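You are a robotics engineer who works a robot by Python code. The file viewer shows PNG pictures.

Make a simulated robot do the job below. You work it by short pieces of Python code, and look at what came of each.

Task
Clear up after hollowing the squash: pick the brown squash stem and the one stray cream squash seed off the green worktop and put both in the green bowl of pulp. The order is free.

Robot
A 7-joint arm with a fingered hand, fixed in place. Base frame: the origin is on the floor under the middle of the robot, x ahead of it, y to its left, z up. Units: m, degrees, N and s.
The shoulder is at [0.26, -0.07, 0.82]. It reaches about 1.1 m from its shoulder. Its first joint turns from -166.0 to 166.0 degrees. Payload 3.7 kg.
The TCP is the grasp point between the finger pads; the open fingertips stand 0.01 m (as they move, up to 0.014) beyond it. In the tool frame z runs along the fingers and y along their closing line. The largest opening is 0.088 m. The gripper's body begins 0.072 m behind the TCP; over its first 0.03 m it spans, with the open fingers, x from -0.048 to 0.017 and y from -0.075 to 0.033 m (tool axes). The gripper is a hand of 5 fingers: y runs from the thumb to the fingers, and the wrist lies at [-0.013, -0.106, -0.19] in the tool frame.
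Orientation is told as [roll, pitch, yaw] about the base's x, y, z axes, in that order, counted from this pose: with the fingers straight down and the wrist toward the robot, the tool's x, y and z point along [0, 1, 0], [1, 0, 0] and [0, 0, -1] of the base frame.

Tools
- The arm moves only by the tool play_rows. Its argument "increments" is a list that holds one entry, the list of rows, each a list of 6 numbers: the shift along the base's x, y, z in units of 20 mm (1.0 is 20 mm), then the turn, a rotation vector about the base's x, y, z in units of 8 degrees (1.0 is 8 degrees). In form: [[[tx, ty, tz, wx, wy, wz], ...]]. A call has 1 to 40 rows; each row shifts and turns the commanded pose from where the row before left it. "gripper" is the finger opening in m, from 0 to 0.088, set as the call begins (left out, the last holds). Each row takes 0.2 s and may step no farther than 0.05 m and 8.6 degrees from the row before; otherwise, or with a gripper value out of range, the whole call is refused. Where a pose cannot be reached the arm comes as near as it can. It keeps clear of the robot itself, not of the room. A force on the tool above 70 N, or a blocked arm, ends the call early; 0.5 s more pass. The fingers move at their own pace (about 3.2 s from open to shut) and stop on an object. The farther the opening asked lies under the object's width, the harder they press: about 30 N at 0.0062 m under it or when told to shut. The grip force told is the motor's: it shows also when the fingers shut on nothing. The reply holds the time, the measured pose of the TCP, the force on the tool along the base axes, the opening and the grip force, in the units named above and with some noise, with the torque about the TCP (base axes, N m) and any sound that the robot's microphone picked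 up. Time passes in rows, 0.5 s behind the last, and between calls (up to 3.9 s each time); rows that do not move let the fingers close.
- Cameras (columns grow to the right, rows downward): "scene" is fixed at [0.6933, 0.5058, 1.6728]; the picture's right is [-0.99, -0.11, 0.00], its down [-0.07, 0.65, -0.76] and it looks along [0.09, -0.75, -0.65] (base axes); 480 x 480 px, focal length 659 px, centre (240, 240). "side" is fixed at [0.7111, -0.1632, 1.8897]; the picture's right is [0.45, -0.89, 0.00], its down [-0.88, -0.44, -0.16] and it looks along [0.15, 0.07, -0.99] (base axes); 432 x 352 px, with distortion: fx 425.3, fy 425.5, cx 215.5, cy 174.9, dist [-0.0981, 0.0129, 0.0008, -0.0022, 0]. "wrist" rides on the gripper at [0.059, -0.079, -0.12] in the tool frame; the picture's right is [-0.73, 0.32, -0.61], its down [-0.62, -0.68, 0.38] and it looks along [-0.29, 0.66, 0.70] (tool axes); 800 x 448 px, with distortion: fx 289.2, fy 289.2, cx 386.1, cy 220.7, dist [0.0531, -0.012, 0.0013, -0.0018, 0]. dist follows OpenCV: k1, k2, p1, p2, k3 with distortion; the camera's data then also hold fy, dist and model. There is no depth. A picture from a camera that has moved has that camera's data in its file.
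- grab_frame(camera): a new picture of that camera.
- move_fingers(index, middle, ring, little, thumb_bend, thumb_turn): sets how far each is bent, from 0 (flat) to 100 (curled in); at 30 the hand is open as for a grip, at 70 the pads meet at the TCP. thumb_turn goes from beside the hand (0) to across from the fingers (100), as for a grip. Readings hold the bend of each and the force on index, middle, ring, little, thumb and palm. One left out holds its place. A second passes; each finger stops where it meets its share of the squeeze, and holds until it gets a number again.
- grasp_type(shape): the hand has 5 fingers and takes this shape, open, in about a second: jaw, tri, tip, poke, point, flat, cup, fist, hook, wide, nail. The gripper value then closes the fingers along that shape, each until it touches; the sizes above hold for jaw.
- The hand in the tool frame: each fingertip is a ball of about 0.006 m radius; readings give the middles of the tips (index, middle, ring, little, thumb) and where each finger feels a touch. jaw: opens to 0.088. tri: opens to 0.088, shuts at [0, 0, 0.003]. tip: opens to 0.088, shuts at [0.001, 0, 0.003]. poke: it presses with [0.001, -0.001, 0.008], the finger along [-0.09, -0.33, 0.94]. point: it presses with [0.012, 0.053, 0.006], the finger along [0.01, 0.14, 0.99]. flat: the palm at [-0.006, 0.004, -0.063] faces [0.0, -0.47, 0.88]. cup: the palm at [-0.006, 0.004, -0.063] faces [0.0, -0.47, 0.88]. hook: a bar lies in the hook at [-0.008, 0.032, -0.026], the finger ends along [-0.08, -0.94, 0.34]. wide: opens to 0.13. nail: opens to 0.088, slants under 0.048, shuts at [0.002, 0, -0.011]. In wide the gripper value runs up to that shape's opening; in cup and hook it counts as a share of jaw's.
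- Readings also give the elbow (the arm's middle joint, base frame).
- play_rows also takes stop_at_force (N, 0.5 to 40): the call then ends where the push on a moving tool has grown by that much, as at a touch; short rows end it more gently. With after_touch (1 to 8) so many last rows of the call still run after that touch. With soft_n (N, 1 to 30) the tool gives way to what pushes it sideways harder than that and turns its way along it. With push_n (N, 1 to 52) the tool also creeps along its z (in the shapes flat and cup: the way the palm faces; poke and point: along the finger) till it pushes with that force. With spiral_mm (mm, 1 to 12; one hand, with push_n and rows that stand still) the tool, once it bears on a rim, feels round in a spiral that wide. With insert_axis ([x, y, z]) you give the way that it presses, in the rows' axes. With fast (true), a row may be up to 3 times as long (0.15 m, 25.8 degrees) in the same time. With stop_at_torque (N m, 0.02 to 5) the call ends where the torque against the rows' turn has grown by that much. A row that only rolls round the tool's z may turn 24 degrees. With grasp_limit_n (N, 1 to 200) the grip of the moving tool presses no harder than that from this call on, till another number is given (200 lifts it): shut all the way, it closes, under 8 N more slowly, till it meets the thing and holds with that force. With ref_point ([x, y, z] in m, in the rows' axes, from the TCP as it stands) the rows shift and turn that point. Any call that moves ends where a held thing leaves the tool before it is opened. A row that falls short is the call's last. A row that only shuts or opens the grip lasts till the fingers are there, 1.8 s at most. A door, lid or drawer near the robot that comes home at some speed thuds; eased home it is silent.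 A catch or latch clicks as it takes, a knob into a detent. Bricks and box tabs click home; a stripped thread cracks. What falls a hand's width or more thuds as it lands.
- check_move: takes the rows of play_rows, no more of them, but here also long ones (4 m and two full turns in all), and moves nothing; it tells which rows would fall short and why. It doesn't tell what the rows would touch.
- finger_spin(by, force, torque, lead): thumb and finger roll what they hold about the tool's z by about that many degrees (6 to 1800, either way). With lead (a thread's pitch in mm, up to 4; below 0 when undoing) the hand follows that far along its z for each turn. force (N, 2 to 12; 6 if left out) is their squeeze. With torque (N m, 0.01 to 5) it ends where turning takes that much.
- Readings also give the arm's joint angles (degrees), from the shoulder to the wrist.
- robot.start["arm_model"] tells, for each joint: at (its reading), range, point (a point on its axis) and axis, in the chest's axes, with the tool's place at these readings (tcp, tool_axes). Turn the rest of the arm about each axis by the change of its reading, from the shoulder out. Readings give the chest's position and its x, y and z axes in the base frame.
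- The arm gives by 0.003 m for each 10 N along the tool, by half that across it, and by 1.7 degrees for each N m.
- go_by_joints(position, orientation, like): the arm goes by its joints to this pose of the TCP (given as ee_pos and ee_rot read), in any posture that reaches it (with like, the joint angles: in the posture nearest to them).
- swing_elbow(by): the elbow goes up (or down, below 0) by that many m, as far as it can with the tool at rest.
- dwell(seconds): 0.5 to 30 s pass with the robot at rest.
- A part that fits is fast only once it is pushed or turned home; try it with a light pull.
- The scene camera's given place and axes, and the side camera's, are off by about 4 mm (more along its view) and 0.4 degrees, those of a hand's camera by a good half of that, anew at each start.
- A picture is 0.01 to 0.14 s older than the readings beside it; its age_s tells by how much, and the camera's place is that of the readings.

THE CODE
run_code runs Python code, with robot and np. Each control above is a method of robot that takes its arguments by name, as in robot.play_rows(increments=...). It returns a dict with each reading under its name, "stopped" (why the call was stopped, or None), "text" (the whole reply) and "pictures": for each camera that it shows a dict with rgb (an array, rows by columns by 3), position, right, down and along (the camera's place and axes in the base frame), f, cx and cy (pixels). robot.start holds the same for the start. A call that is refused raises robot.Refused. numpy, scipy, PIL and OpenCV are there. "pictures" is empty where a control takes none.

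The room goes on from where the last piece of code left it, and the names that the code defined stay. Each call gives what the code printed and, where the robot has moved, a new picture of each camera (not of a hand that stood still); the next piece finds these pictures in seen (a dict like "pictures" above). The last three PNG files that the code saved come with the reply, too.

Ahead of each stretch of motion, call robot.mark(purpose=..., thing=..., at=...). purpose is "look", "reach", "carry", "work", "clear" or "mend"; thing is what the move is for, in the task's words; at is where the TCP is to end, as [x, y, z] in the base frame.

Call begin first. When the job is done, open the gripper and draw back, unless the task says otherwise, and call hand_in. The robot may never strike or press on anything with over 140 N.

Request:
begin()

```text
The code runs in /workdir/runs/start0.
t: 0.0
ee_pos: [0.6137, 0.189, 1.2482]
ee_rot: [0.1, 0.0, 0.0]
ft_force: [-1.0, 0.4, 1.1]
ft_torque: [-0.01, 0.0, -0.01]
width: 0.0877
finger_force: 0.0
shape: jaw
bend: [30.0, 30.0, 30.0, 30.0, 30.0, 97.0]
finger forces: [0.0, 0.0, 0.0, 0.0, 0.0, 0.1]
fingertips: [[0.0052, 0.0491, 0.0019], [-0.0093, 0.0501, 0.0029], [-0.022, 0.0501, -0.0001], [-0.0361, 0.0475, -0.0164], [-0.0001, -0.05, 0.001]]
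joint angles: [-20.6, -10.4, 18.9, 84.0, -20.0, 77.1, 39.6]
elbow: [0.2116, -0.0746, 1.2884]
chest position: [0.2605, 0.0012, 0.8198]
chest axes: [[1.0, -0.0002, -0.0008], [0.0002, 1.0, 0.0001], [0.0008, -0.0001, 1.0]]
at 0 s; pictures: scene, wrist, side
```

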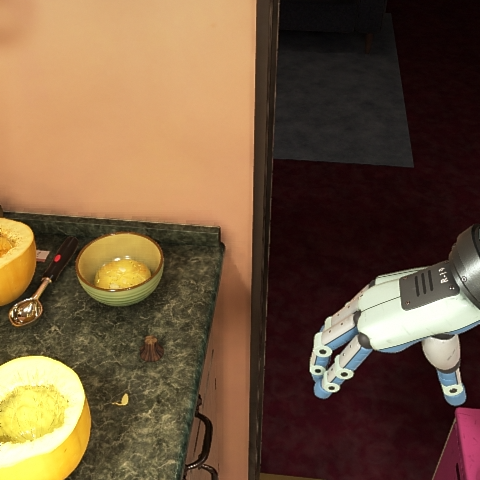

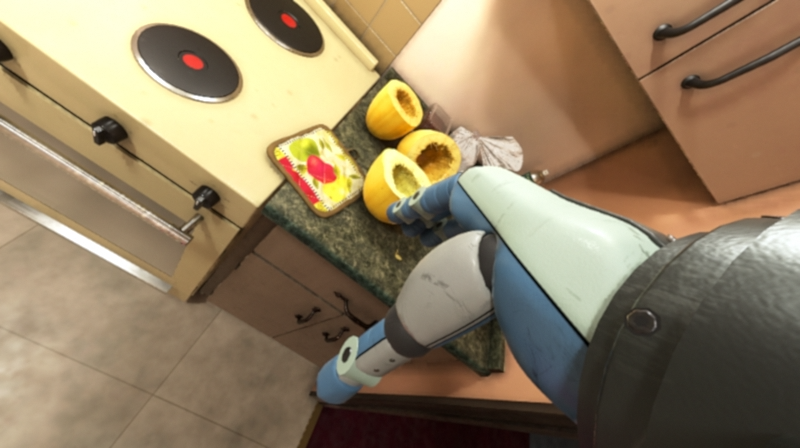

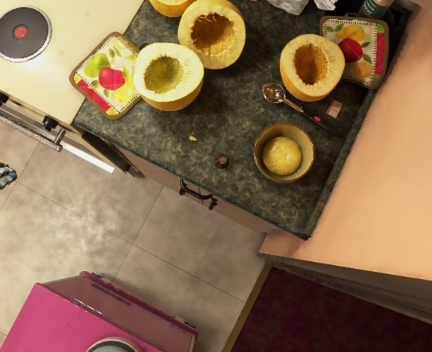

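```python
from PIL import Image
import cv2
print(robot.start.keys())
print(robot.start['arm_model'])
P=robot.start['pictures']
for k,p in P.items():
    print(k,{a:b for a,b in p.items() if a!='rgb'})
def crop(p,box,s,name):
    im=Image.fromarray(p['rgb']).crop(box); im=im.resize((im.width*s,im.height*s),Image.BICUBIC); im.save(name)
crop(P['scene'],(60,220,240,440),5,'a.png')
crop(P['side'],(170,100,330,200),6,'b.png')
crop(P['wrist'],(340,180,480,300),7,'c.png')
```

```text
dict_keys(['stopped', 'text', 't', 'ee_pos', 'ee_rot', 'ft_force', 'ft_torque', 'width', 'finger_force', 'shape', 'bend', 'finger forces', 'fingertips', 'joint angles', 'elbow', 'chest position', 'chest axes', 'pictures', 'arm_model'])
{'at': [-20.63, -10.42, 18.86, 83.97, -19.99, 77.06, 39.55], 'range': [[-164.0, 164.0], [-84.0, 118.0], [-147.0, 147.0], [2.0, 147.0], [-164.0, 164.0], [-115.0, 115.0], [-172.0, 172.0]], 'point': [[-0.0005, -0.07, -0.1594], [-0.0007, -0.07, 0.0006], [-0.0244, -0.0789, 0.1381], [-0.0483, -0.0733, 0.4664], [0.0386, 0.0034, 0.5428], [0.2453, 0.1779, 0.6199], [0.2874, 0.1779, 0.564]], 'axis': [[0.0008, -0.0001, -1.0], [-0.3524, 0.9359, -0.0003], [-0.17, -0.0637, 0.9834], [-0.631, 0.7735, -0.059], [0.7349, 0.6204, 0.274], [-0.508, 0.7712, -0.3837], [0.6025, -0.0002, -0.7981]], 'slides': [False, False, False, False, False, False, False], 'tcp': [0.3513, 0.1905, 0.4302], 'tool_axes': [[0.0003, 1.0, 0.0], [1.0, -0.0003, 0.0009], [0.0009, 0.0, -1.0]]}
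scene {'position': array([0.6933, 0.5058, 1.6728]), 'right': array([-0.9936, -0.113 ,  0.    ]), 'down': array([-0.0739,  0.6501, -0.7563]), 'along': array([ 0.0855, -0.7514, -0.6543]), 'f': 659.4, 'cx': 240.0, 'cy': 240.0, 'age_s': 0.028}
wrist {'position': array([0.534 , 0.2506, 1.368 ]), 'right': array([ 0.3234, -0.7261,  0.6068]), 'down': array([-0.6816, -0.6236, -0.3829]), 'along': array([ 0.6564, -0.2897, -0.6965]), 'f': 289.2, 'cx': 386.1, 'cy': 220.7, 'fy': 289.2, 'dist': array([ 0.0531, -0.012 ,  0.0013, -0.0018,  0.    ]), 'model': 'radial', 'age_s': 0.022}
side {'position': array([ 0.7111, -0.1632,  1.8897]), 'right': array([ 0.4504, -0.8928,  0.    ]), 'down': array([-0.8809, -0.4444, -0.1631]), 'along': array([ 0.1456,  0.0734, -0.9866]), 'f': 425.3, 'cx': 215.5, 'cy': 174.9, 'fy': 425.5, 'dist': array([-0.0981,  0.0129,  0.0008, -0.0022,  0.    ]), 'model': 'radial', 'age_s': 0.03}
at 0 s; pictures: a.png, b.png, c.png
```

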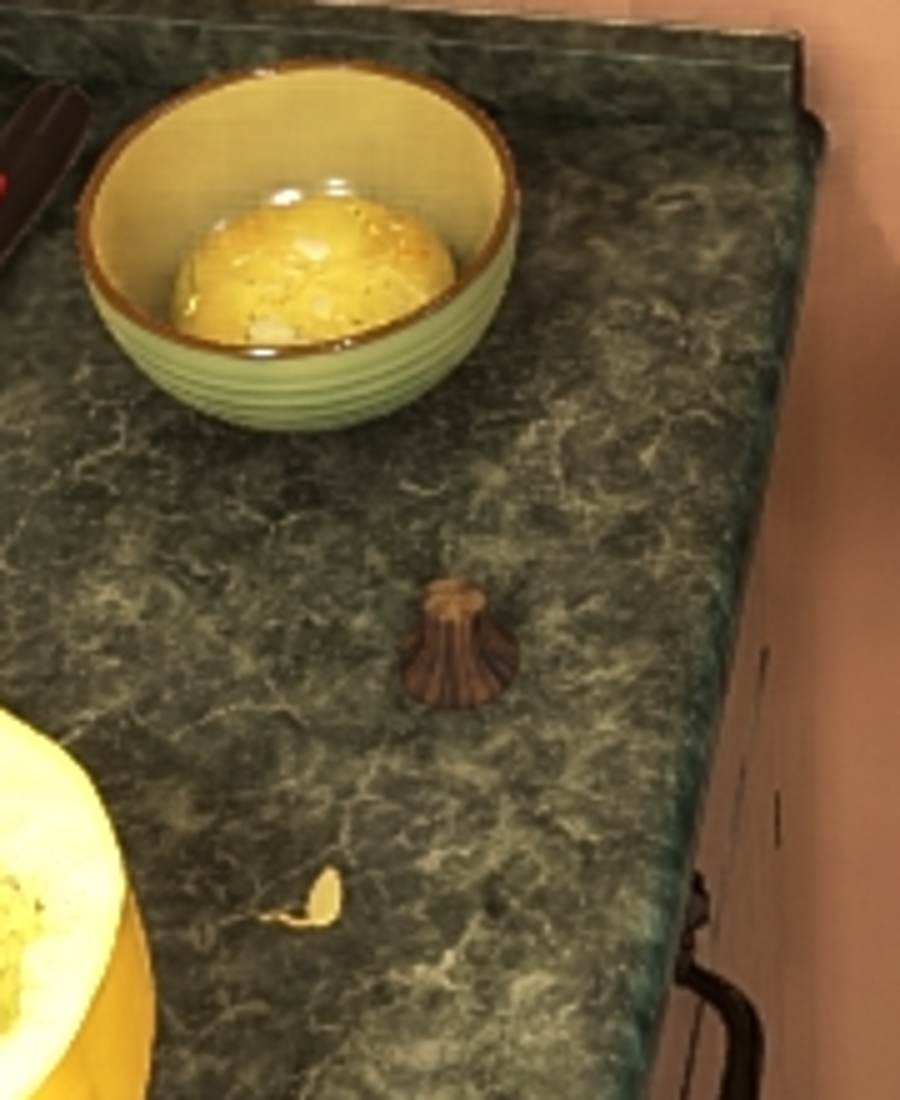

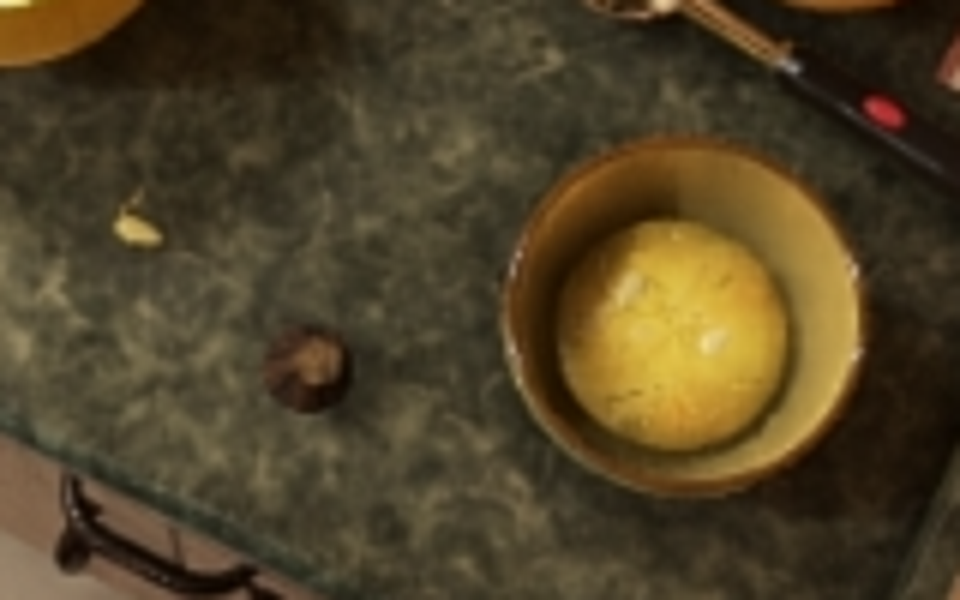

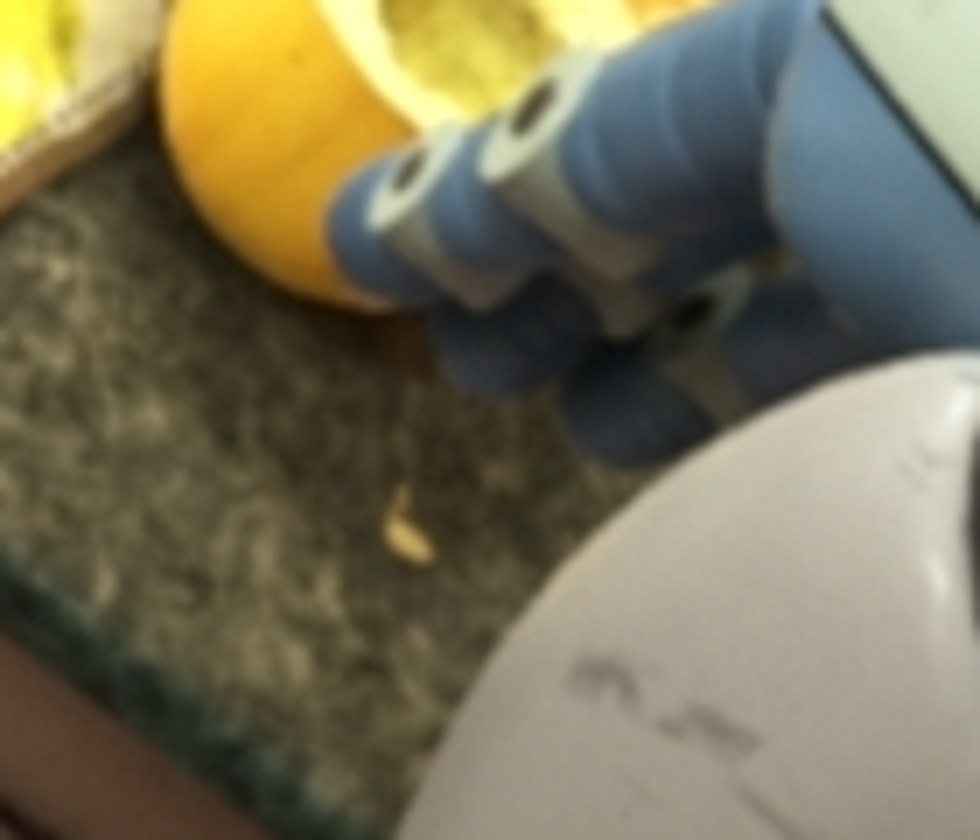

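```python
def ray(p,uv):
    fy=p.get('fy',p['f'])
    K=np.array([[p['f'],0,p['cx']],[0,fy,p['cy']],[0,0,1]])
    d=np.array(p.get('dist',np.zeros(5)),float)
    n=cv2.undistortPointsIter(np.array([[uv]],float),K,d,None,None,(3,100,1e-10))[0,0]
    v=n[0]*np.array(p['right'])+n[1]*np.array(p['down'])+np.array(p['along'])
    return np.array(p['position']),v/np.linalg.norm(v)
def proj(p,X):
    X=np.atleast_2d(X)-p['position']
    c=np.stack([X@p['right'],X@p['down'],X@p['along']],1)
    fy=p.get('fy',p['f'])
    K=np.array([[p['f'],0,p['cx']],[0,fy,p['cy']],[0,0,1]])
    d=np.array(p.get('dist',np.zeros(5)),float)
    return cv2.projectPoints(c,np.zeros(3),np.zeros(3),K,d)[0][:,0]
def tri(rs):
    A=0;b=0
    for o,v in rs:
        M=np.eye(3)-np.outer(v,v);A=A+M;b=b+M@o
    X=np.linalg.solve(A,b)
    return X,[float(np.linalg.norm(np.cross(X-o,v))) for o,v in rs]
def onz(p,uv,z):
    o,v=ray(p,uv);return o+v*(z-o[2])/v[2]
def un(box,s,X,Y): return (box[0]+(X+.5)/s-.5,box[1]+(Y+.5)/s-.5)
A=lambda X,Y:un((60,220),5,X,Y)
B=lambda X,Y:un((170,100),6,X,Y)
C=lambda X,Y:un((340,180),7,X,Y)
np.set_printoptions(precision=4,suppress=True)
sc,si,wr=P['scene'],P['side'],P['wrist']
print('seed',tri([ray(sc,A(324,897)),ray(si,B(138,231))]),tri([ray(sc,A(324,897)),ray(si,B(138,231)),ray(wr,C(408,540))]))
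print('stem top',tri([ray(sc,A(455,598)),ray(si,B(319,360))]))
print('stem base',tri([ray(sc,A(460,662)),ray(si,B(306,369))]))
print('bowl rim',tri([ray(sc,A(299,205)),ray(si,B(685,315))]))
print('pulp',tri([ray(sc,A(314,248)),ray(si,B(711,342))]))
print('red',tri([ray(sc,(57.5,257)),ray(si,B(884,112))]))
crop(sc,(100,320,180,420),10,'a.png')
crop(si,(180,120,240,180),16,'b.png')
Image.fromarray(si['rgb']).resize((432*3,352*3),Image.BICUBIC).save('c.png')
```

```text
seed (array([ 0.9073, -0.005 ,  0.9292]), [0.0009658602348459494, 0.00096586023484591]) (array([ 0.9079, -0.0048,  0.9171]), [0.007589310585612626, 0.0017679593426932249, 0.007195251620853495])
stem top (array([ 0.8885, -0.0923,  0.953 ]), [0.0007101593187659241, 0.0007101593187658646])
stem base (array([ 0.8877, -0.0877,  0.9304]), [0.0010531624082382575, 0.0010531624082380296])
bowl rim (array([ 0.9566, -0.2056,  0.9936]), [0.002014335465086849, 0.0020143354650868075])
pulp (array([ 0.9599, -0.2203,  0.9617]), [0.0015678080093001977, 0.0015678080092998948])
red (array([ 1.0731, -0.2422,  0.9559]), [0.0015066272963332693, 0.0015066272963334324])
at 0 s; pictures: a.png, b.png, c.png
```

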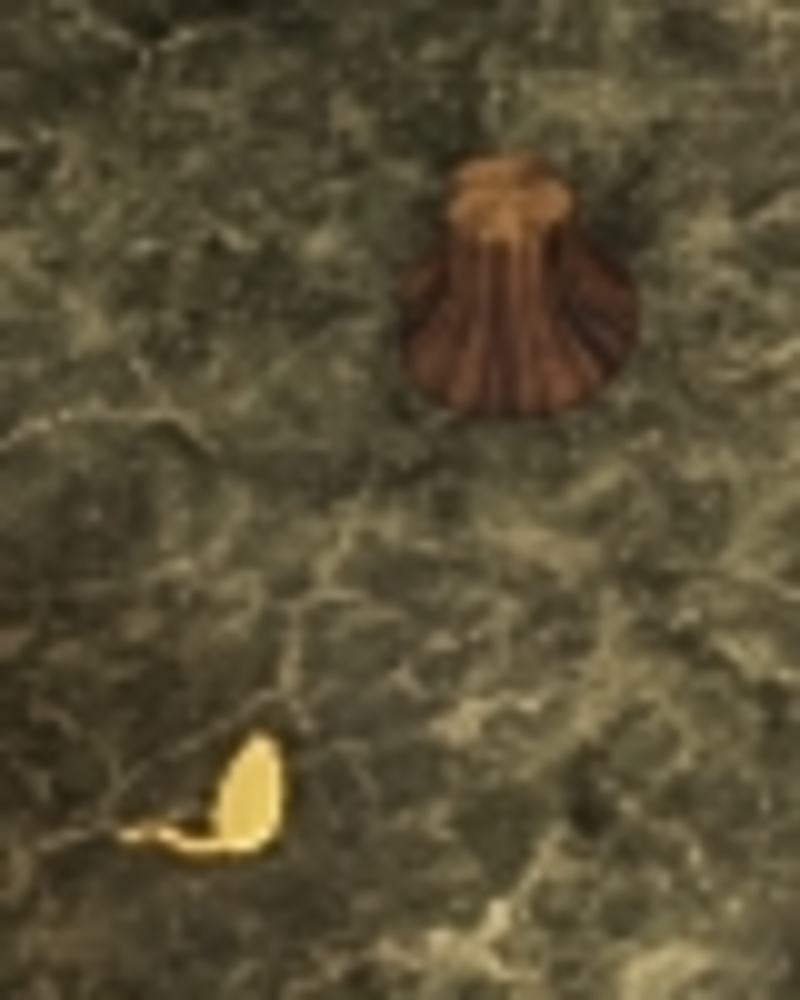

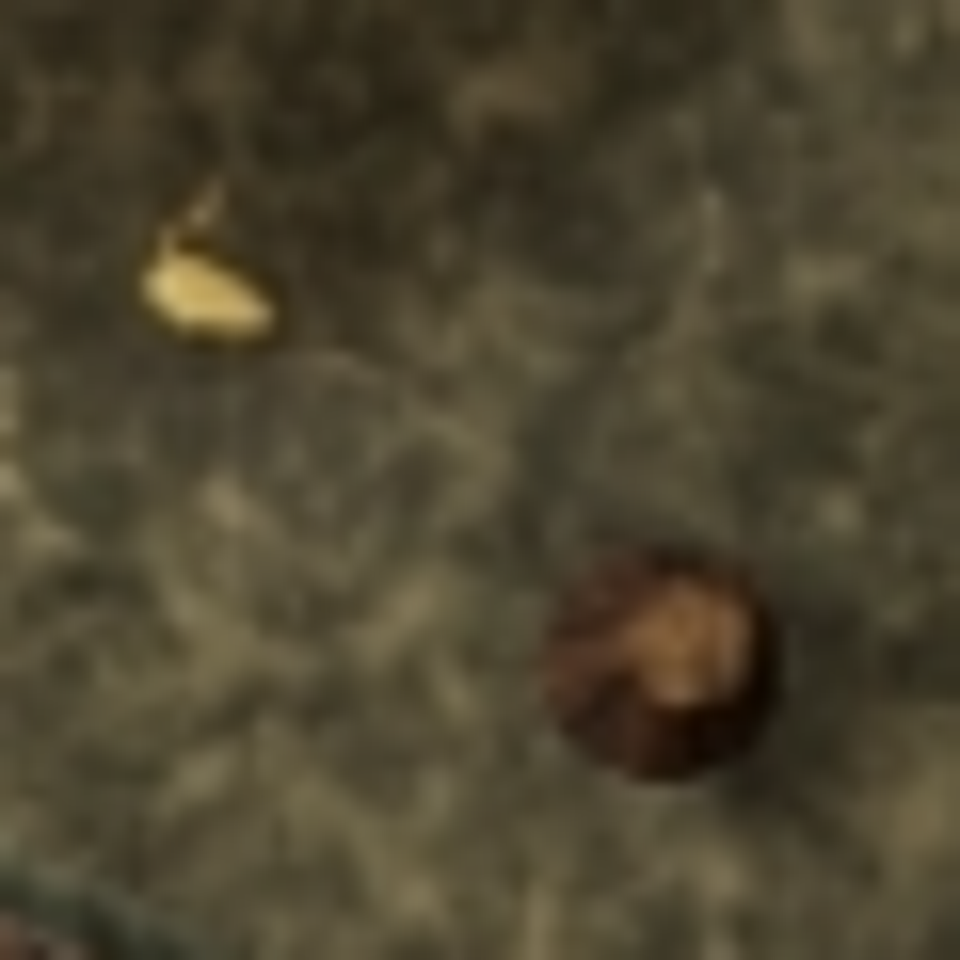

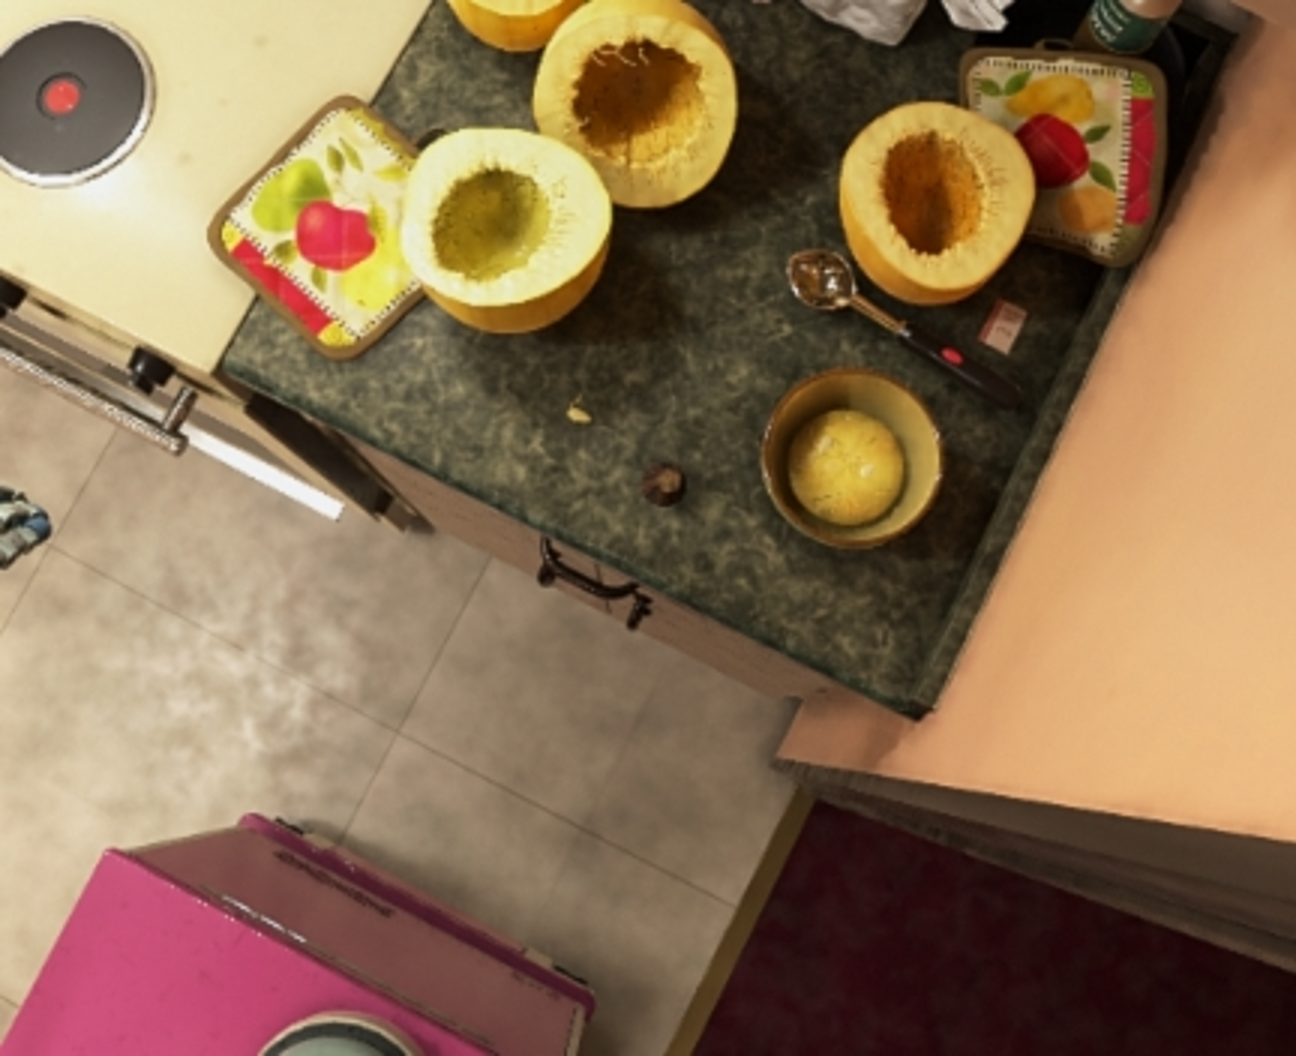

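```python
A=lambda X,Y:un((100,320),10,X,Y)
B=lambda X,Y:un((180,120),16,X,Y)
C=lambda X,Y:un((0,0),3,X,Y)
z=0.928
for n,p,f,pts in [('scene',sc,A,[(263,732),(240,855),(215,808),(285,795),(120,834)]),('side',si,B,[(275,322),(143,275),(215,265),(195,332),(220,185)])]:
    q=[onz(p,f(*u),z) for u in pts]; d=q[0]-q[1]
    print(n,np.array(q),np.linalg.norm(d),np.degrees(np.arctan2(d[1],d[0])),np.linalg.norm(q[2]-q[3]))
print('stem base',onz(sc,A(400,325),.93),onz(sc,A(640,315),.93),'top',onz(sc,A(447,200),.953),onz(sc,A(573,200),.953))
print('bowl',[onz(si,C(*u),.9936) for u in [(761,458),(944,458),(853,367),(853,548)]])
print('squash',tri([ray(sc,(33,407)),ray(si,C(506,216))]))
print([onz(si,C(*u),1.03) for u in [(401,216),(612,216),(506,128),(506,304),(580,280)]])
print('edge',[onz(si,C(*u),.928) for u in [(222,365),(560,535),(920,712),(1080,340)]])
def rows_to(p0,p1,n): return [list((np.array(p1)-p0)/n/0.02)+[0,0,0]]*n
p0=np.array(robot.start['ee_pos'])
r=robot.check_move(increments=[rows_to(p0,[.888,-.09,1.0],10)+rows_to(np.array([.888,-.09,1.0]),[.888,-.09,.94],2)+rows_to(np.array([.888,-.09,.94]),[.888,-.09,1.05],2)+rows_to(np.array([.888,-.09,1.05]),[.957,-.205,1.05],3)+rows_to(np.array([.957,-.205,1.05]),[.957,-.205,.98],3)])
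print(r['text'])
```

```text
scene [[ 0.9091 -0.0161  0.928 ]
 [ 0.9074  0.0037  0.928 ]
 [ 0.9126 -0.0033  0.928 ]
 [ 0.9037 -0.0064  0.928 ]
 [ 0.9242  0.0022  0.928 ]] 0.019860544464599717 -84.89644667875531 0.009399995799491126
side [[ 0.9075 -0.0153  0.928 ]
 [ 0.9051  0.0051  0.928 ]
 [ 0.9112 -0.0036  0.928 ]
 [ 0.9009 -0.0056  0.928 ]
 [ 0.9222  0.0013  0.928 ]] 0.020517317439985843 -83.32988425759027 0.010419251680210318
stem base [ 0.9061 -0.086   0.93  ] [ 0.8722 -0.0917  0.93  ] top [ 0.8981 -0.0907  0.953 ] [ 0.8803 -0.0927  0.953 ]
bowl [array([ 0.9242, -0.1472,  0.9936]), array([ 0.9843, -0.2657,  0.9936]), array([ 1.0159, -0.1777,  0.9936]), array([ 0.8949, -0.2345,  0.9936])]
squash (array([0.9852, 0.0896, 1.0352]), [0.005964345933859387, 0.005964345933859387])
[array([0.9596, 0.1602, 1.03  ]), array([1.0272, 0.0246, 1.03  ]), array([1.0537, 0.1248, 1.03  ]), array([0.9346, 0.0613, 1.03  ]), array([0.9739, 0.0228, 1.03  ])]
edge [array([0.8167, 0.2659, 0.928 ]), array([ 0.8165, -0.0353,  0.928 ]), array([ 0.8187, -0.3384,  0.928 ]), array([ 1.1418, -0.3316,  0.928 ])]
every row is in reach
fingertips at the last pose, as now bent (base frame): [[1.004, -0.199, 0.979], [1.005, -0.213, 0.978], [1.005, -0.227, 0.981], [1.003, -0.24, 0.997], [0.905, -0.203, 0.98]]
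at 0 s; pictures: scene, wrist, side
```

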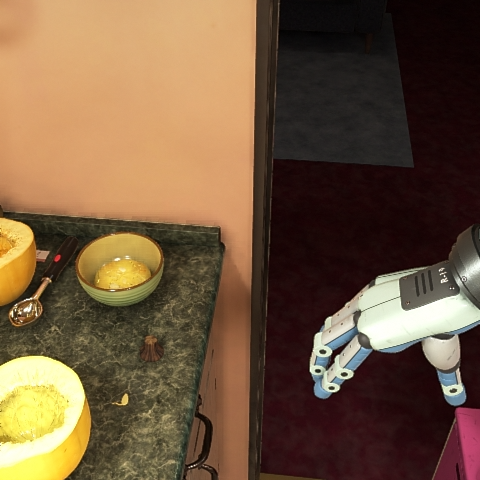

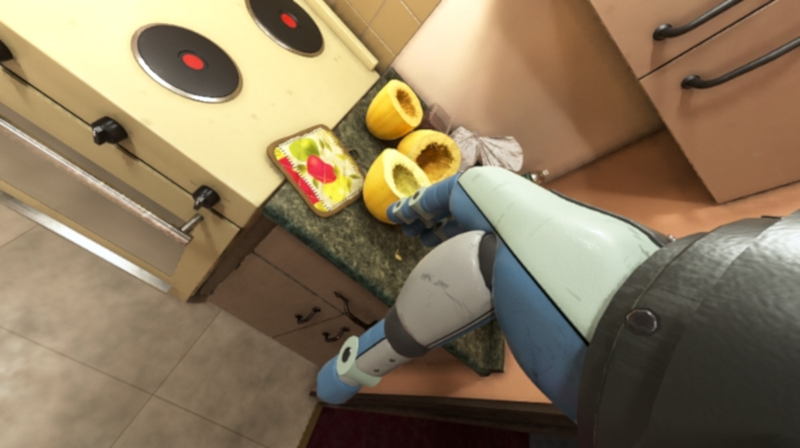

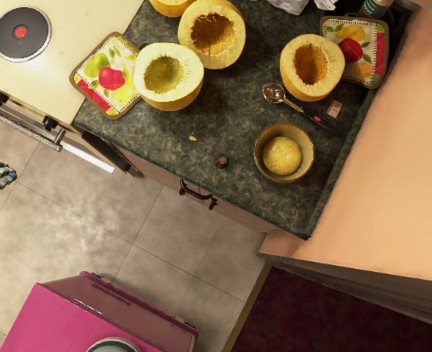

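```python
from scipy.spatial.transform import Rotation as Rot
from scipy.interpolate import BSpline
cmd=np.array(robot.start['ee_pos'],float); cyaw=0.0
def path_rows(ctrl,n,dyaw=0):
    # Bezier from cmd through control points, eased in and out
    pts=np.array([cmd]+[np.array(c,float) for c in ctrl]);k=len(pts)-1
    s=BSpline([0]*(k+1)+[1]*(k+1),pts,k)(np.linspace(0,1,400))
    L=np.r_[0,np.cumsum(np.linalg.norm(np.diff(s,axis=0),axis=1))]
    w=np.sin(np.pi*(np.arange(n)+.5)/n)**0.7; u=np.r_[0,np.cumsum(w)/w.sum()]
    q=np.stack([np.interp(u*L[-1],L,s[:,i]) for i in range(3)],1)
    return [[*(d/0.02).tolist(),0,0,float(du*dyaw/8)] for d,du in zip(np.diff(q,axis=0),np.diff(u))]
def go(ctrl,n,dyaw=0,**kw):
    global cmd,cyaw
    r=robot.play_rows(increments=[path_rows(ctrl,n,dyaw)],**kw)
    cmd=np.array(ctrl[-1],float);cyaw+=dyaw
    print(r['text']);return r
robot.mark(purpose='reach',thing='brown squash stem',at=[0.888,-0.090,0.946])
r=robot.grasp_type(shape='tri');print(r['text'])
r1=go([[0.86,-0.08,1.12],[0.885,-0.089,0.995]],16,gripper=0.05)
```

```text
t: 0.9
ee_pos: [0.6136, 0.189, 1.2484]
ee_rot: [0.1, 0.1, 0.0]
ft_force: [1.0, 0.2, 0.3]
ft_torque: [-0.01, 0.0, 0.0]
width: 0.0864
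finger_force: 0.1
shape: tri
bend: [31.0, 30.0, 92.0, 93.0, 30.0, 97.0]
finger forces: [0.1, 0.0, 0.0, 0.0, 0.0, 0.1]
fingertips: [[0.0062, 0.049, 0.0016], [-0.0072, 0.0499, 0.0026], [-0.0211, -0.0072, -0.0412], [-0.0308, -0.0077, -0.0477], [-0.0001, -0.05, 0.001]]
joint angles: [-20.6, -10.4, 18.8, 83.9, -20.0, 77.1, 39.5]
elbow: [0.2116, -0.0746, 1.2884]
chest position: [0.2605, 0.0013, 0.8198]
chest axes: [[1.0, 0.0, -0.0008], [0.0, 1.0, 0.0001], [0.0008, -0.0001, 1.0]]
t: 5.2
ee_pos: [0.8824, -0.088, 0.9988]
ee_rot: [0.1, 0.1, 0.0]
ft_force: [0.6, 0.7, 0.2]
ft_torque: [-0.01, 0.03, 0.0]
width: 0.0497
finger_force: 0.1
shape: tri
bend: [47.0, 47.0, 95.0, 96.0, 47.0, 100.0]
finger forces: [0.1, 0.0, 0.0, 0.1, 0.0, 0.1]
fingertips: [[0.0069, 0.0302, 0.0029], [-0.0069, 0.0305, 0.003], [-0.0215, -0.0063, -0.0456], [-0.0316, -0.0068, -0.0522], [0.0003, -0.0306, 0.0023]]
joint angles: [-4.0, 8.6, -8.3, 99.3, 6.0, 35.4, -7.4]
elbow: [0.3701, -0.068, 1.2765]
joints allow a turn about the tool's z of: [150.0, -140.0]
chest position: [0.2607, 0.001, 0.8197]
chest axes: [[1.0, 0.0, -0.0011], [0.0, 1.0, 0.0003], [0.0011, -0.0003, 1.0]]
at 5 s; pictures: scene, wrist, side
```

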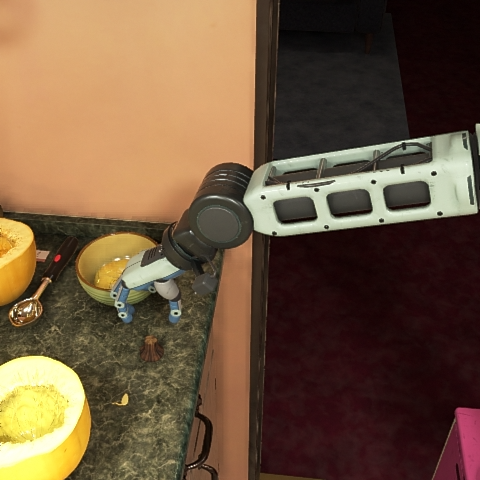

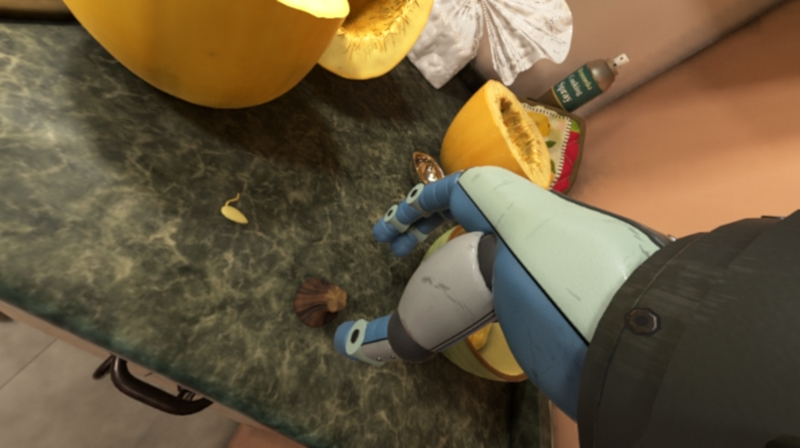

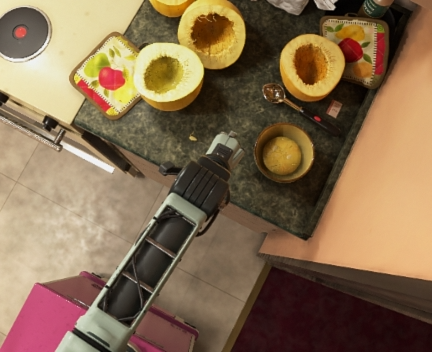

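```python
g=robot.grab_frame(camera='wrist');print(g['text']);w1=g['pictures']['wrist']
g2=robot.grab_frame(camera='scene');s1=g2['pictures']['scene']
print({a:b for a,b in w1.items() if a!='rgb'})
R0=np.array([[0,1,0],[1,0,0],[0,0,-1.]]).T
def toolR(r): return Rot.from_euler('xyz',r['ee_rot'],degrees=True).as_matrix()@R0
def tips(r): return np.array(r['ee_pos'])+np.array(r['fingertips'])@toolR(r).T
def over(p,box,s,name,pts=()):
    im=np.array(Image.fromarray(p['rgb']).crop(box).resize(((box[2]-box[0])*s,(box[3]-box[1])*s),Image.BICUBIC))
    if len(pts):
        for u in proj(p,np.array(pts)):
            cv2.drawMarker(im,(int((u[0]+.5-box[0])*s),int((u[1]+.5-box[1])*s)),(255,0,0),cv2.MARKER_CROSS,14,1)
    Image.fromarray(im).save(name)
rr=g if 'fingertips' in g else r1
pts=list(tips(rr)[[0,1,4]])+[[.9073,-.005,.9292],[.8885,-.0923,.953],[.8877,-.0877,.9304]]
over(w1,(200,170,440,380),5,'a.png',pts)
over(s1,(100,280,200,420),8,'b.png',pts)
```

```text
taken
{'position': array([ 0.8028, -0.028 ,  1.1176]), 'right': array([ 0.3221, -0.7278,  0.6055]), 'down': array([-0.6822, -0.6219, -0.3846]), 'along': array([ 0.6564, -0.2892, -0.6967]), 'f': 289.2, 'cx': 386.1, 'cy': 220.7, 'fy': 289.2, 'dist': array([ 0.0531, -0.012 ,  0.0013, -0.0018,  0.    ]), 'model': 'radial', 'age_s': 0.021}
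at 5 s; pictures: a.png, b.png
```

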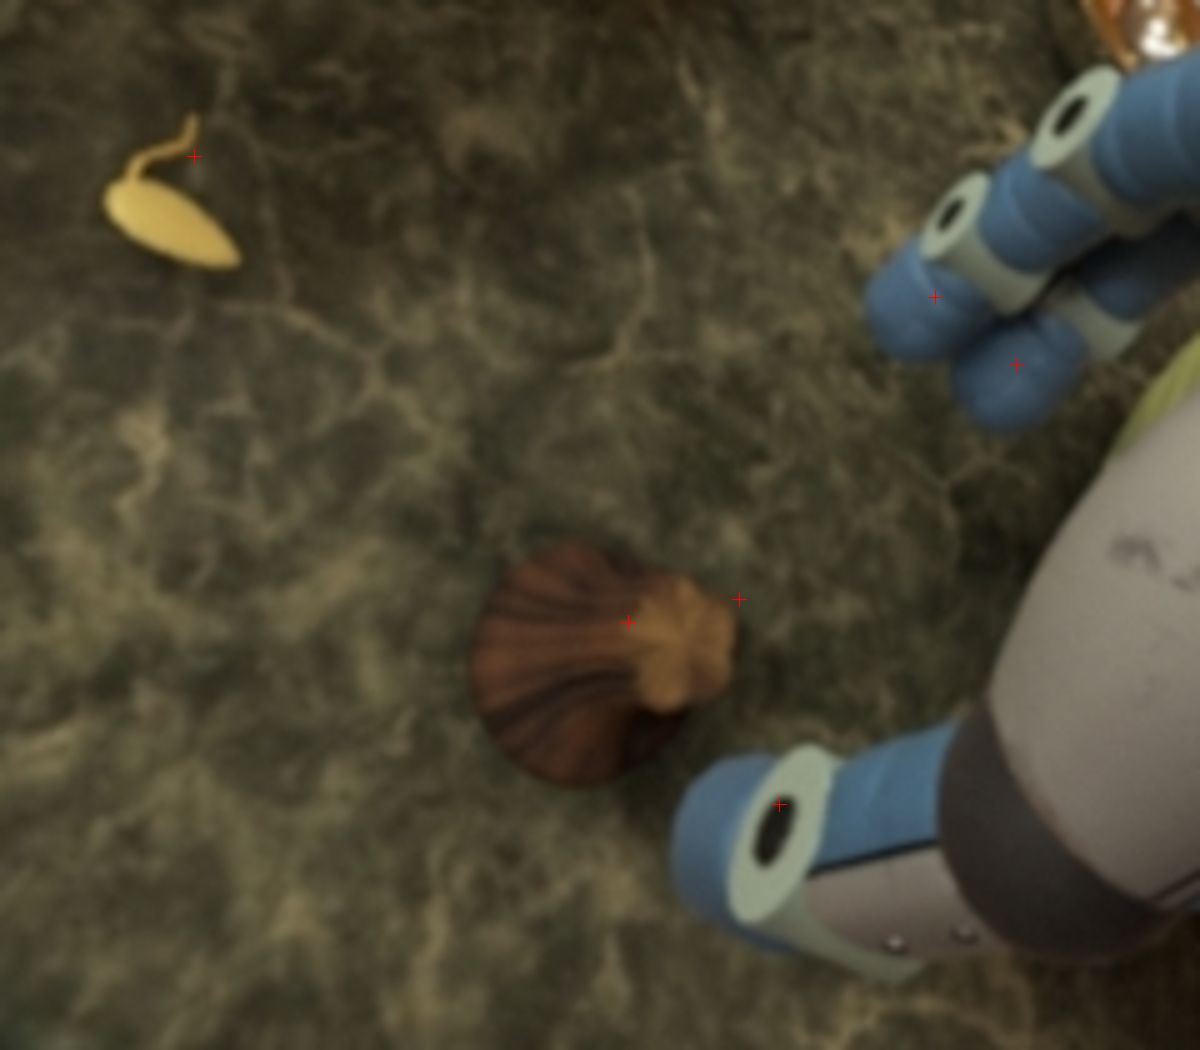

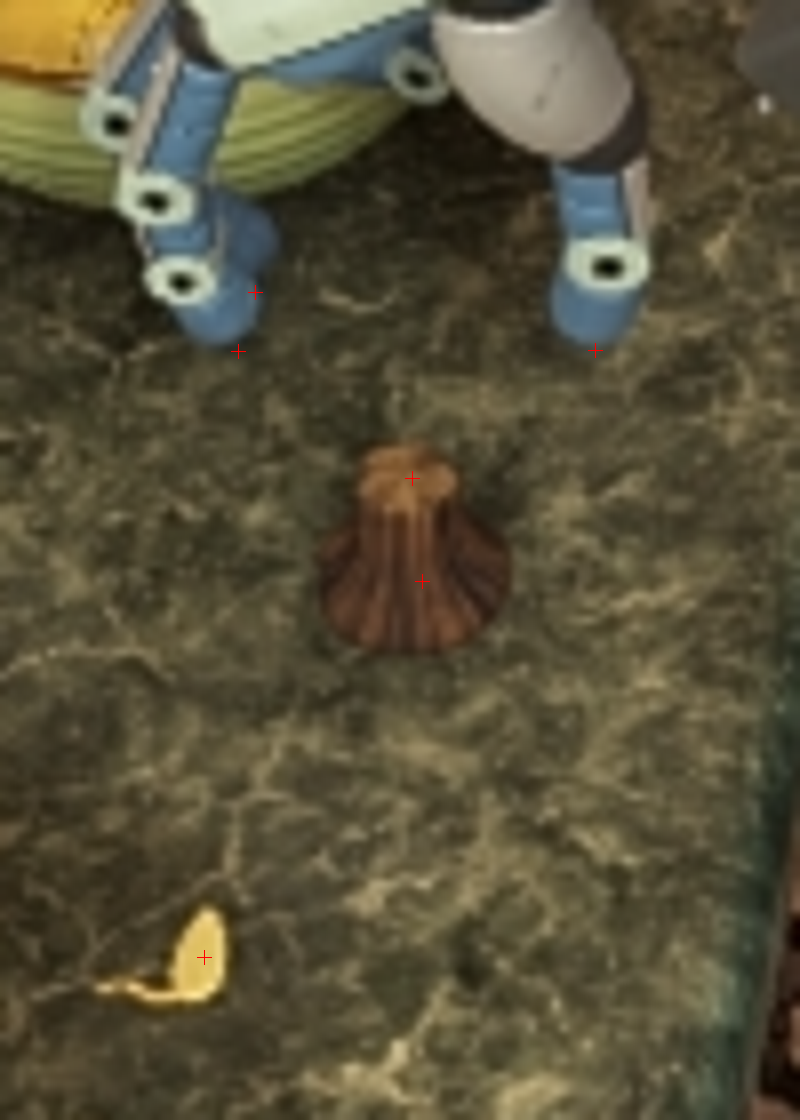

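```python
def ortho(p,z,x0=0.80,x1=1.04,y0=-0.16,y1=0.16,res=0.0005):
    xs=np.arange(x0,x1,res);ys=np.arange(y0,y1,res)
    X,Y=np.meshgrid(xs,ys,indexing='ij')
    uv=proj(p,np.stack([X.ravel(),Y.ravel(),np.full(X.size,z)],1)).reshape(*X.shape,2).astype(np.float32)
    return cv2.remap(p['rgb'],uv[...,0],uv[...,1],cv2.INTER_CUBIC)
O={k:ortho(p,0.918) for k,p in dict(sc=sc,si=si,w0=wr,w1=w1).items()}
Image.fromarray(np.vstack([np.hstack([O['sc'],O['si']]),np.hstack([O['w0'],O['w1']])])).save('a.png')
for i in range(3): print(robot.grab_frame(camera='wrist')['pictures']['wrist']['position'])
print(r1['pictures'].keys(), [p['position'] for k,p in r1['pictures'].items() if k=='wrist'], seen['wrist']['position'])
print(proj(w1,tips(r1)))
over(sc,(290,320,480,420),6,'b.png',tips(robot.start))
over(w1,(320,190,440,380),6,'c.png',tips(r1)[[0,1,4]])
```

```text
[ 0.8028 -0.028   1.1176]
[ 0.8028 -0.028   1.1176]
[ 0.8028 -0.028   1.1176]
dict_keys([]) [] [ 0.8028 -0.028   1.1176]
[[386.5924 228.9942]
 [403.0737 242.6101]
 [477.781  289.1875]
 [506.7146 300.5325]
 [355.332  330.4078]]
at 5 s; pictures: a.png, b.png, c.png
```

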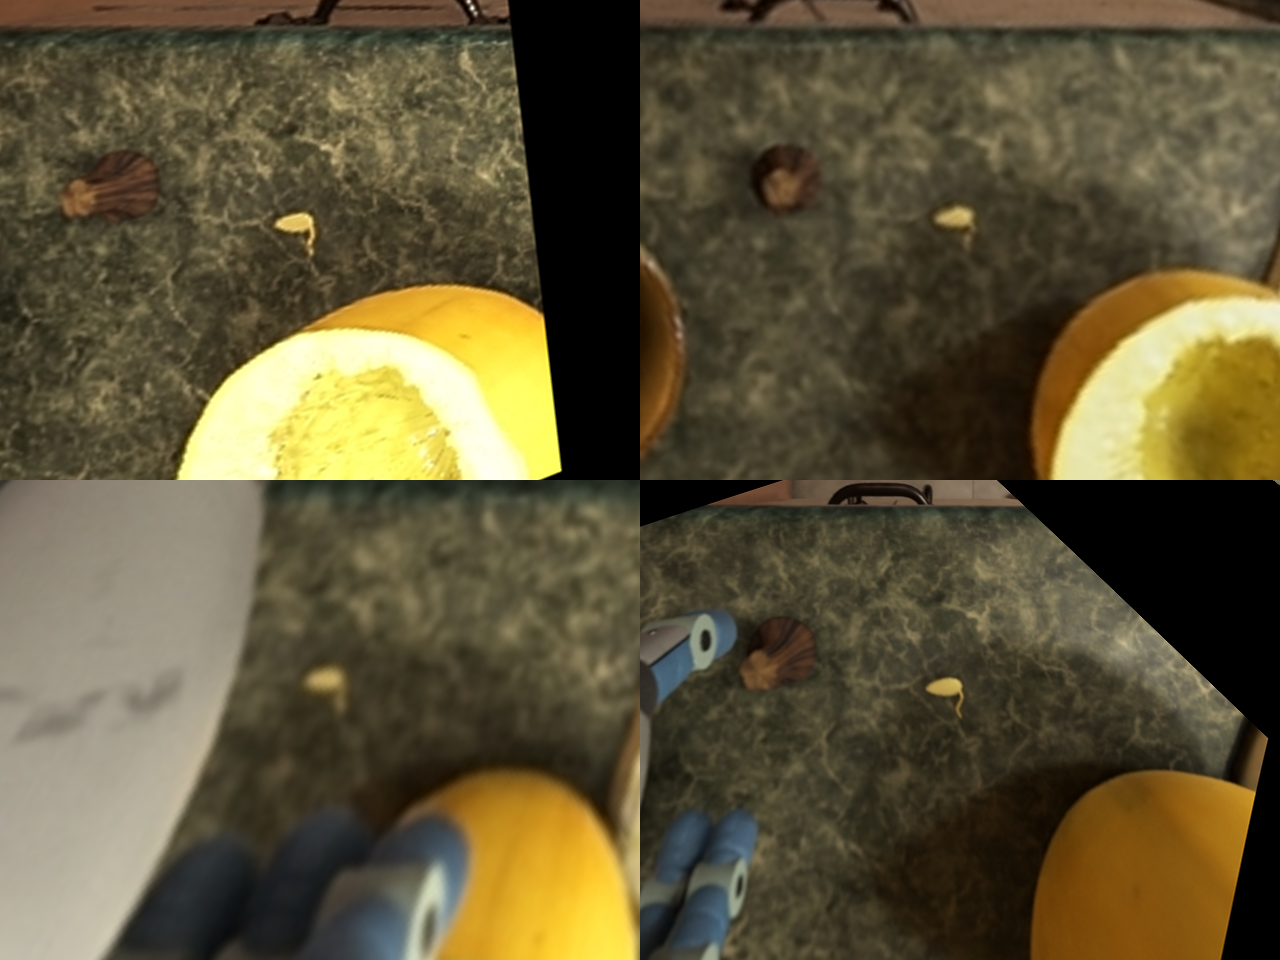

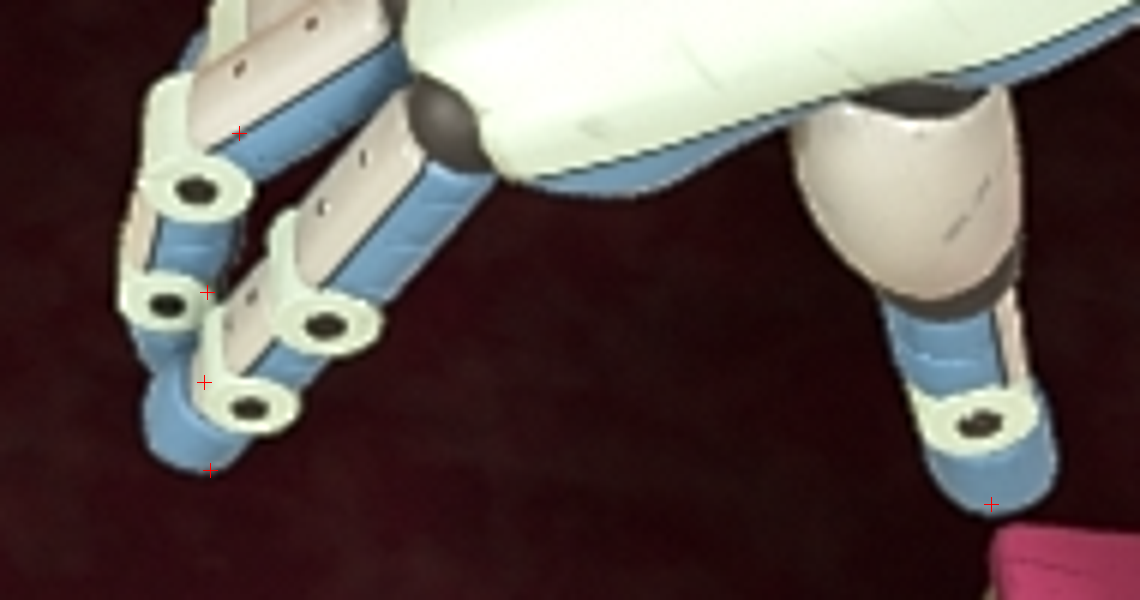

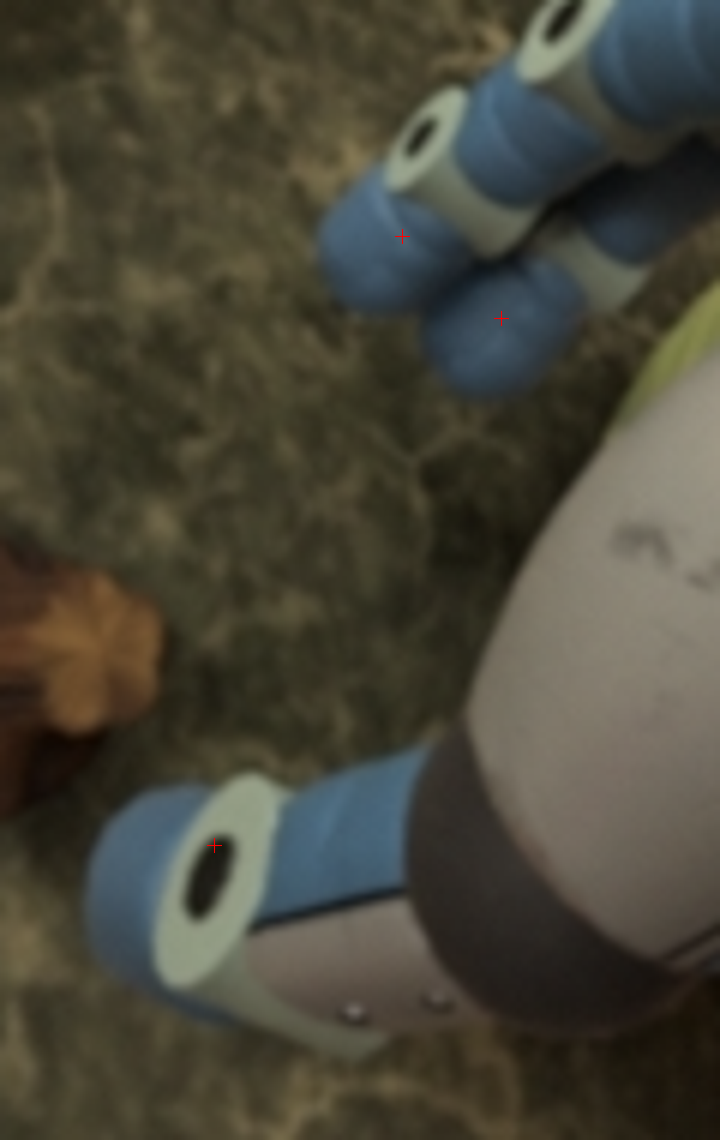

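```python
from scipy.optimize import least_squares
def hp(im,s=2):
    g=np.log(cv2.cvtColor(im,cv2.COLOR_RGB2GRAY).astype(np.float32)+10)
    return cv2.GaussianBlur(g,(0,0),s)-cv2.GaussianBlur(g,(0,0),12)
views=dict(sc=sc,si=si,w0=wr,w1=w1); camof=lambda k:{'sc':0,'si':1}.get(k,2)
def matches(k,ref='w1',z=0.918,thr=0.7):
    a=hp(ortho(views[ref],z),3 if k=='w0' else 2);b=hp(ortho(views[k],z),2);out=[]
    h=28;m=32
    for i in range(70,420,35):
        for j in range(70,580,35):
            t=a[i-h:i+h,j-h:j+h]
            if t.std()<0.02 or np.abs(t).max()>0.55: continue
            c=cv2.matchTemplate(b[i-h-m:i+h+m,j-h-m:j+h+m],t,cv2.TM_CCOEFF_NORMED)
            _,v,_,(x,y)=cv2.minMaxLoc(c)
            if v<thr or min(x,y)==0 or max(x,y)>=2*m: continue
            dx=.5*(c[y,x-1]-c[y,x+1])/(c[y,x-1]-2*c[y,x]+c[y,x+1]);dy=.5*(c[y-1,x]-c[y+1,x])/(c[y-1,x]-2*c[y,x]+c[y+1,x])
            W=lambda i,j:[0.8+i*.0005,-.16+j*.0005,z]
            out.append((proj(views[ref],W(i,j))[0],proj(views[k],W(i+y+dy-m,j+x+dx-m))[0]))
    return np.array(out)
M={k:matches(k) for k in ['sc','si','w0']};print({k:len(v) for k,v in M.items()})
def corr(p,e):
    Rm=np.stack([p['right'],p['down'],p['along']],1);q=dict(p)
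    q['position']=p['position']+Rm@e[:3];R2=Rm@Rot.from_rotvec(e[3:]).as_matrix()
    q['right'],q['down'],q['along']=R2.T;return q
T0=tips(robot.start);T1=tips(r1)
TO=[('sc',T0[0],un((290,320),6,193,425),2),('sc',T0[4],un((290,320),6,990,458),2),
('sc',T1[0],un((100,280),8,217,308),1),('sc',T1[1],un((100,280),8,243,245),1),('sc',T1[4],un((100,280),8,594,305),1),
('w1',T1[0],un((320,190),6,383,250),2.5),('w1',T1[1],un((320,190),6,487,333),2.5),('w1',T1[4],un((320,190),6,190,895),5)]
sig=np.r_[[.003,.003,.006],[.005]*3,[.003,.003,.006],[.005]*3,[.002,.002,.003],[.003]*3]
def cams(x): return {k:corr(p,x[6*camof(k):6*camof(k)+6]) for k,p in views.items()}
def res(x):
    V=cams(x);o=[x[:18]/sig]
    for k,m in M.items():
        X=np.array([onz(V['w1'],u,x[18]) for u in m[:,0]])
        o.append(((proj(V[k],X)-m[:,1])/0.6).ravel())
    for k,X,u,s in TO:o.append((proj(V[k],X)[0]-u)/s)
    return np.concatenate(o)
S=least_squares(res,np.r_[np.zeros(18),.918],loss='soft_l1',x_scale=.003);x=S.x
print(x[:18].reshape(3,6),x[18],np.sqrt(np.linalg.inv(S.jac.T@S.jac)[18,18]),np.median(np.abs(S.fun)),S.fun[-16:])
V=cams(x);D=lambda X,Y:un((200,170),5,X,Y)
print('seed',tri([ray(V['sc'],A(250,798)),ray(V['si'],B(205,298)),ray(V['w1'],D(170,223))]))
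print('stem top',tri([ray(V['sc'],A(508,198)),ray(V['si'],B(692,640)),ray(V['w1'],D(685,642))]))
print('stem base',onz(V['si'],B(660,665),x[18]+.002),onz(V['w1'],D(585,665),x[18]+.002))
print('bowl rim',tri([ray(V['sc'],un((60,220),5,299,205)),ray(V['si'],un((170,100),6,685,315))]))
print('pulp',tri([ray(V['sc'],un((60,220),5,314,248)),ray(V['si'],un((170,100),6,711,342))]))
```

```text
{'sc': 66, 'si': 89, 'w0': 44}
[[ 0.0008  0.0022  0.0028 -0.007   0.0011  0.0006]
 [ 0.0013  0.0013  0.0015 -0.0018  0.0035 -0.0014]
 [ 0.0008 -0.0024 -0.001  -0.0051  0.0071 -0.0042]] 0.9099757636003026 0.0017929298103168333 0.1202031806925182 [ 0.7576  0.2428 -0.4016  0.317   1.0548 -0.6242 -0.0101 -0.131  -1.3312
 -0.4537 -0.0995  0.1166 -0.4902 -0.0175  0.01   -1.1043]
seed (array([ 0.9088, -0.0077,  0.9112]), [8.468916853682737e-05, 0.00016283382412230784, 0.00010870333949317052])
stem top (array([ 0.8904, -0.0967,  0.9347]), [0.00024219905613705628, 0.0002728554277823441, 0.00013172516841819344])
stem base [ 0.8895 -0.0924  0.912 ] [ 0.889  -0.0927  0.912 ]
bowl rim (array([ 0.9593, -0.2118,  0.9756]), [0.000609751717553686, 0.0006097517175540149])
pulp (array([ 0.9628, -0.2269,  0.9426]), [0.00013484911489775628, 0.00013484911489761135])
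at 5 s; pictures: none, as the robot has not moved
```

```python
robot.mark(purpose='reach',thing='brown squash stem',at=[0.890,-0.0955,0.928])
r2=go([[0.890,-0.0955,0.97],[0.890,-0.0955,0.928]],7)
```

```text
t: 7.0
ee_pos: [0.8888, -0.0947, 0.9289]
ee_rot: [0.1, 0.1, 0.0]
ft_force: [0.7, -0.4, 0.7]
ft_torque: [0.01, 0.01, 0.02]
width: 0.0497
finger_force: 0.1
shape: tri
bend: [47.0, 47.0, 95.0, 96.0, 47.0, 100.0]
finger forces: [0.0, 0.0, 0.1, 0.1, 0.0, 0.0]
fingertips: [[0.0069, 0.0302, 0.0029], [-0.0069, 0.0305, 0.003], [-0.0215, -0.0063, -0.0456], [-0.0316, -0.0068, -0.0522], [0.0003, -0.0306, 0.0023]]
joint angles: [-2.2, 11.6, -7.2, 105.1, 9.1, 26.7, -11.1]
elbow: [0.3946, -0.0707, 1.2672]
joints allow a turn about the tool's z of: [170.0, -170.0]
chest position: [0.2607, 0.001, 0.8197]
chest axes: [[1.0, 0.0, -0.0011], [0.0, 1.0, 0.0004], [0.0011, -0.0004, 1.0]]
at 7 s; pictures: scene, wrist, side
```

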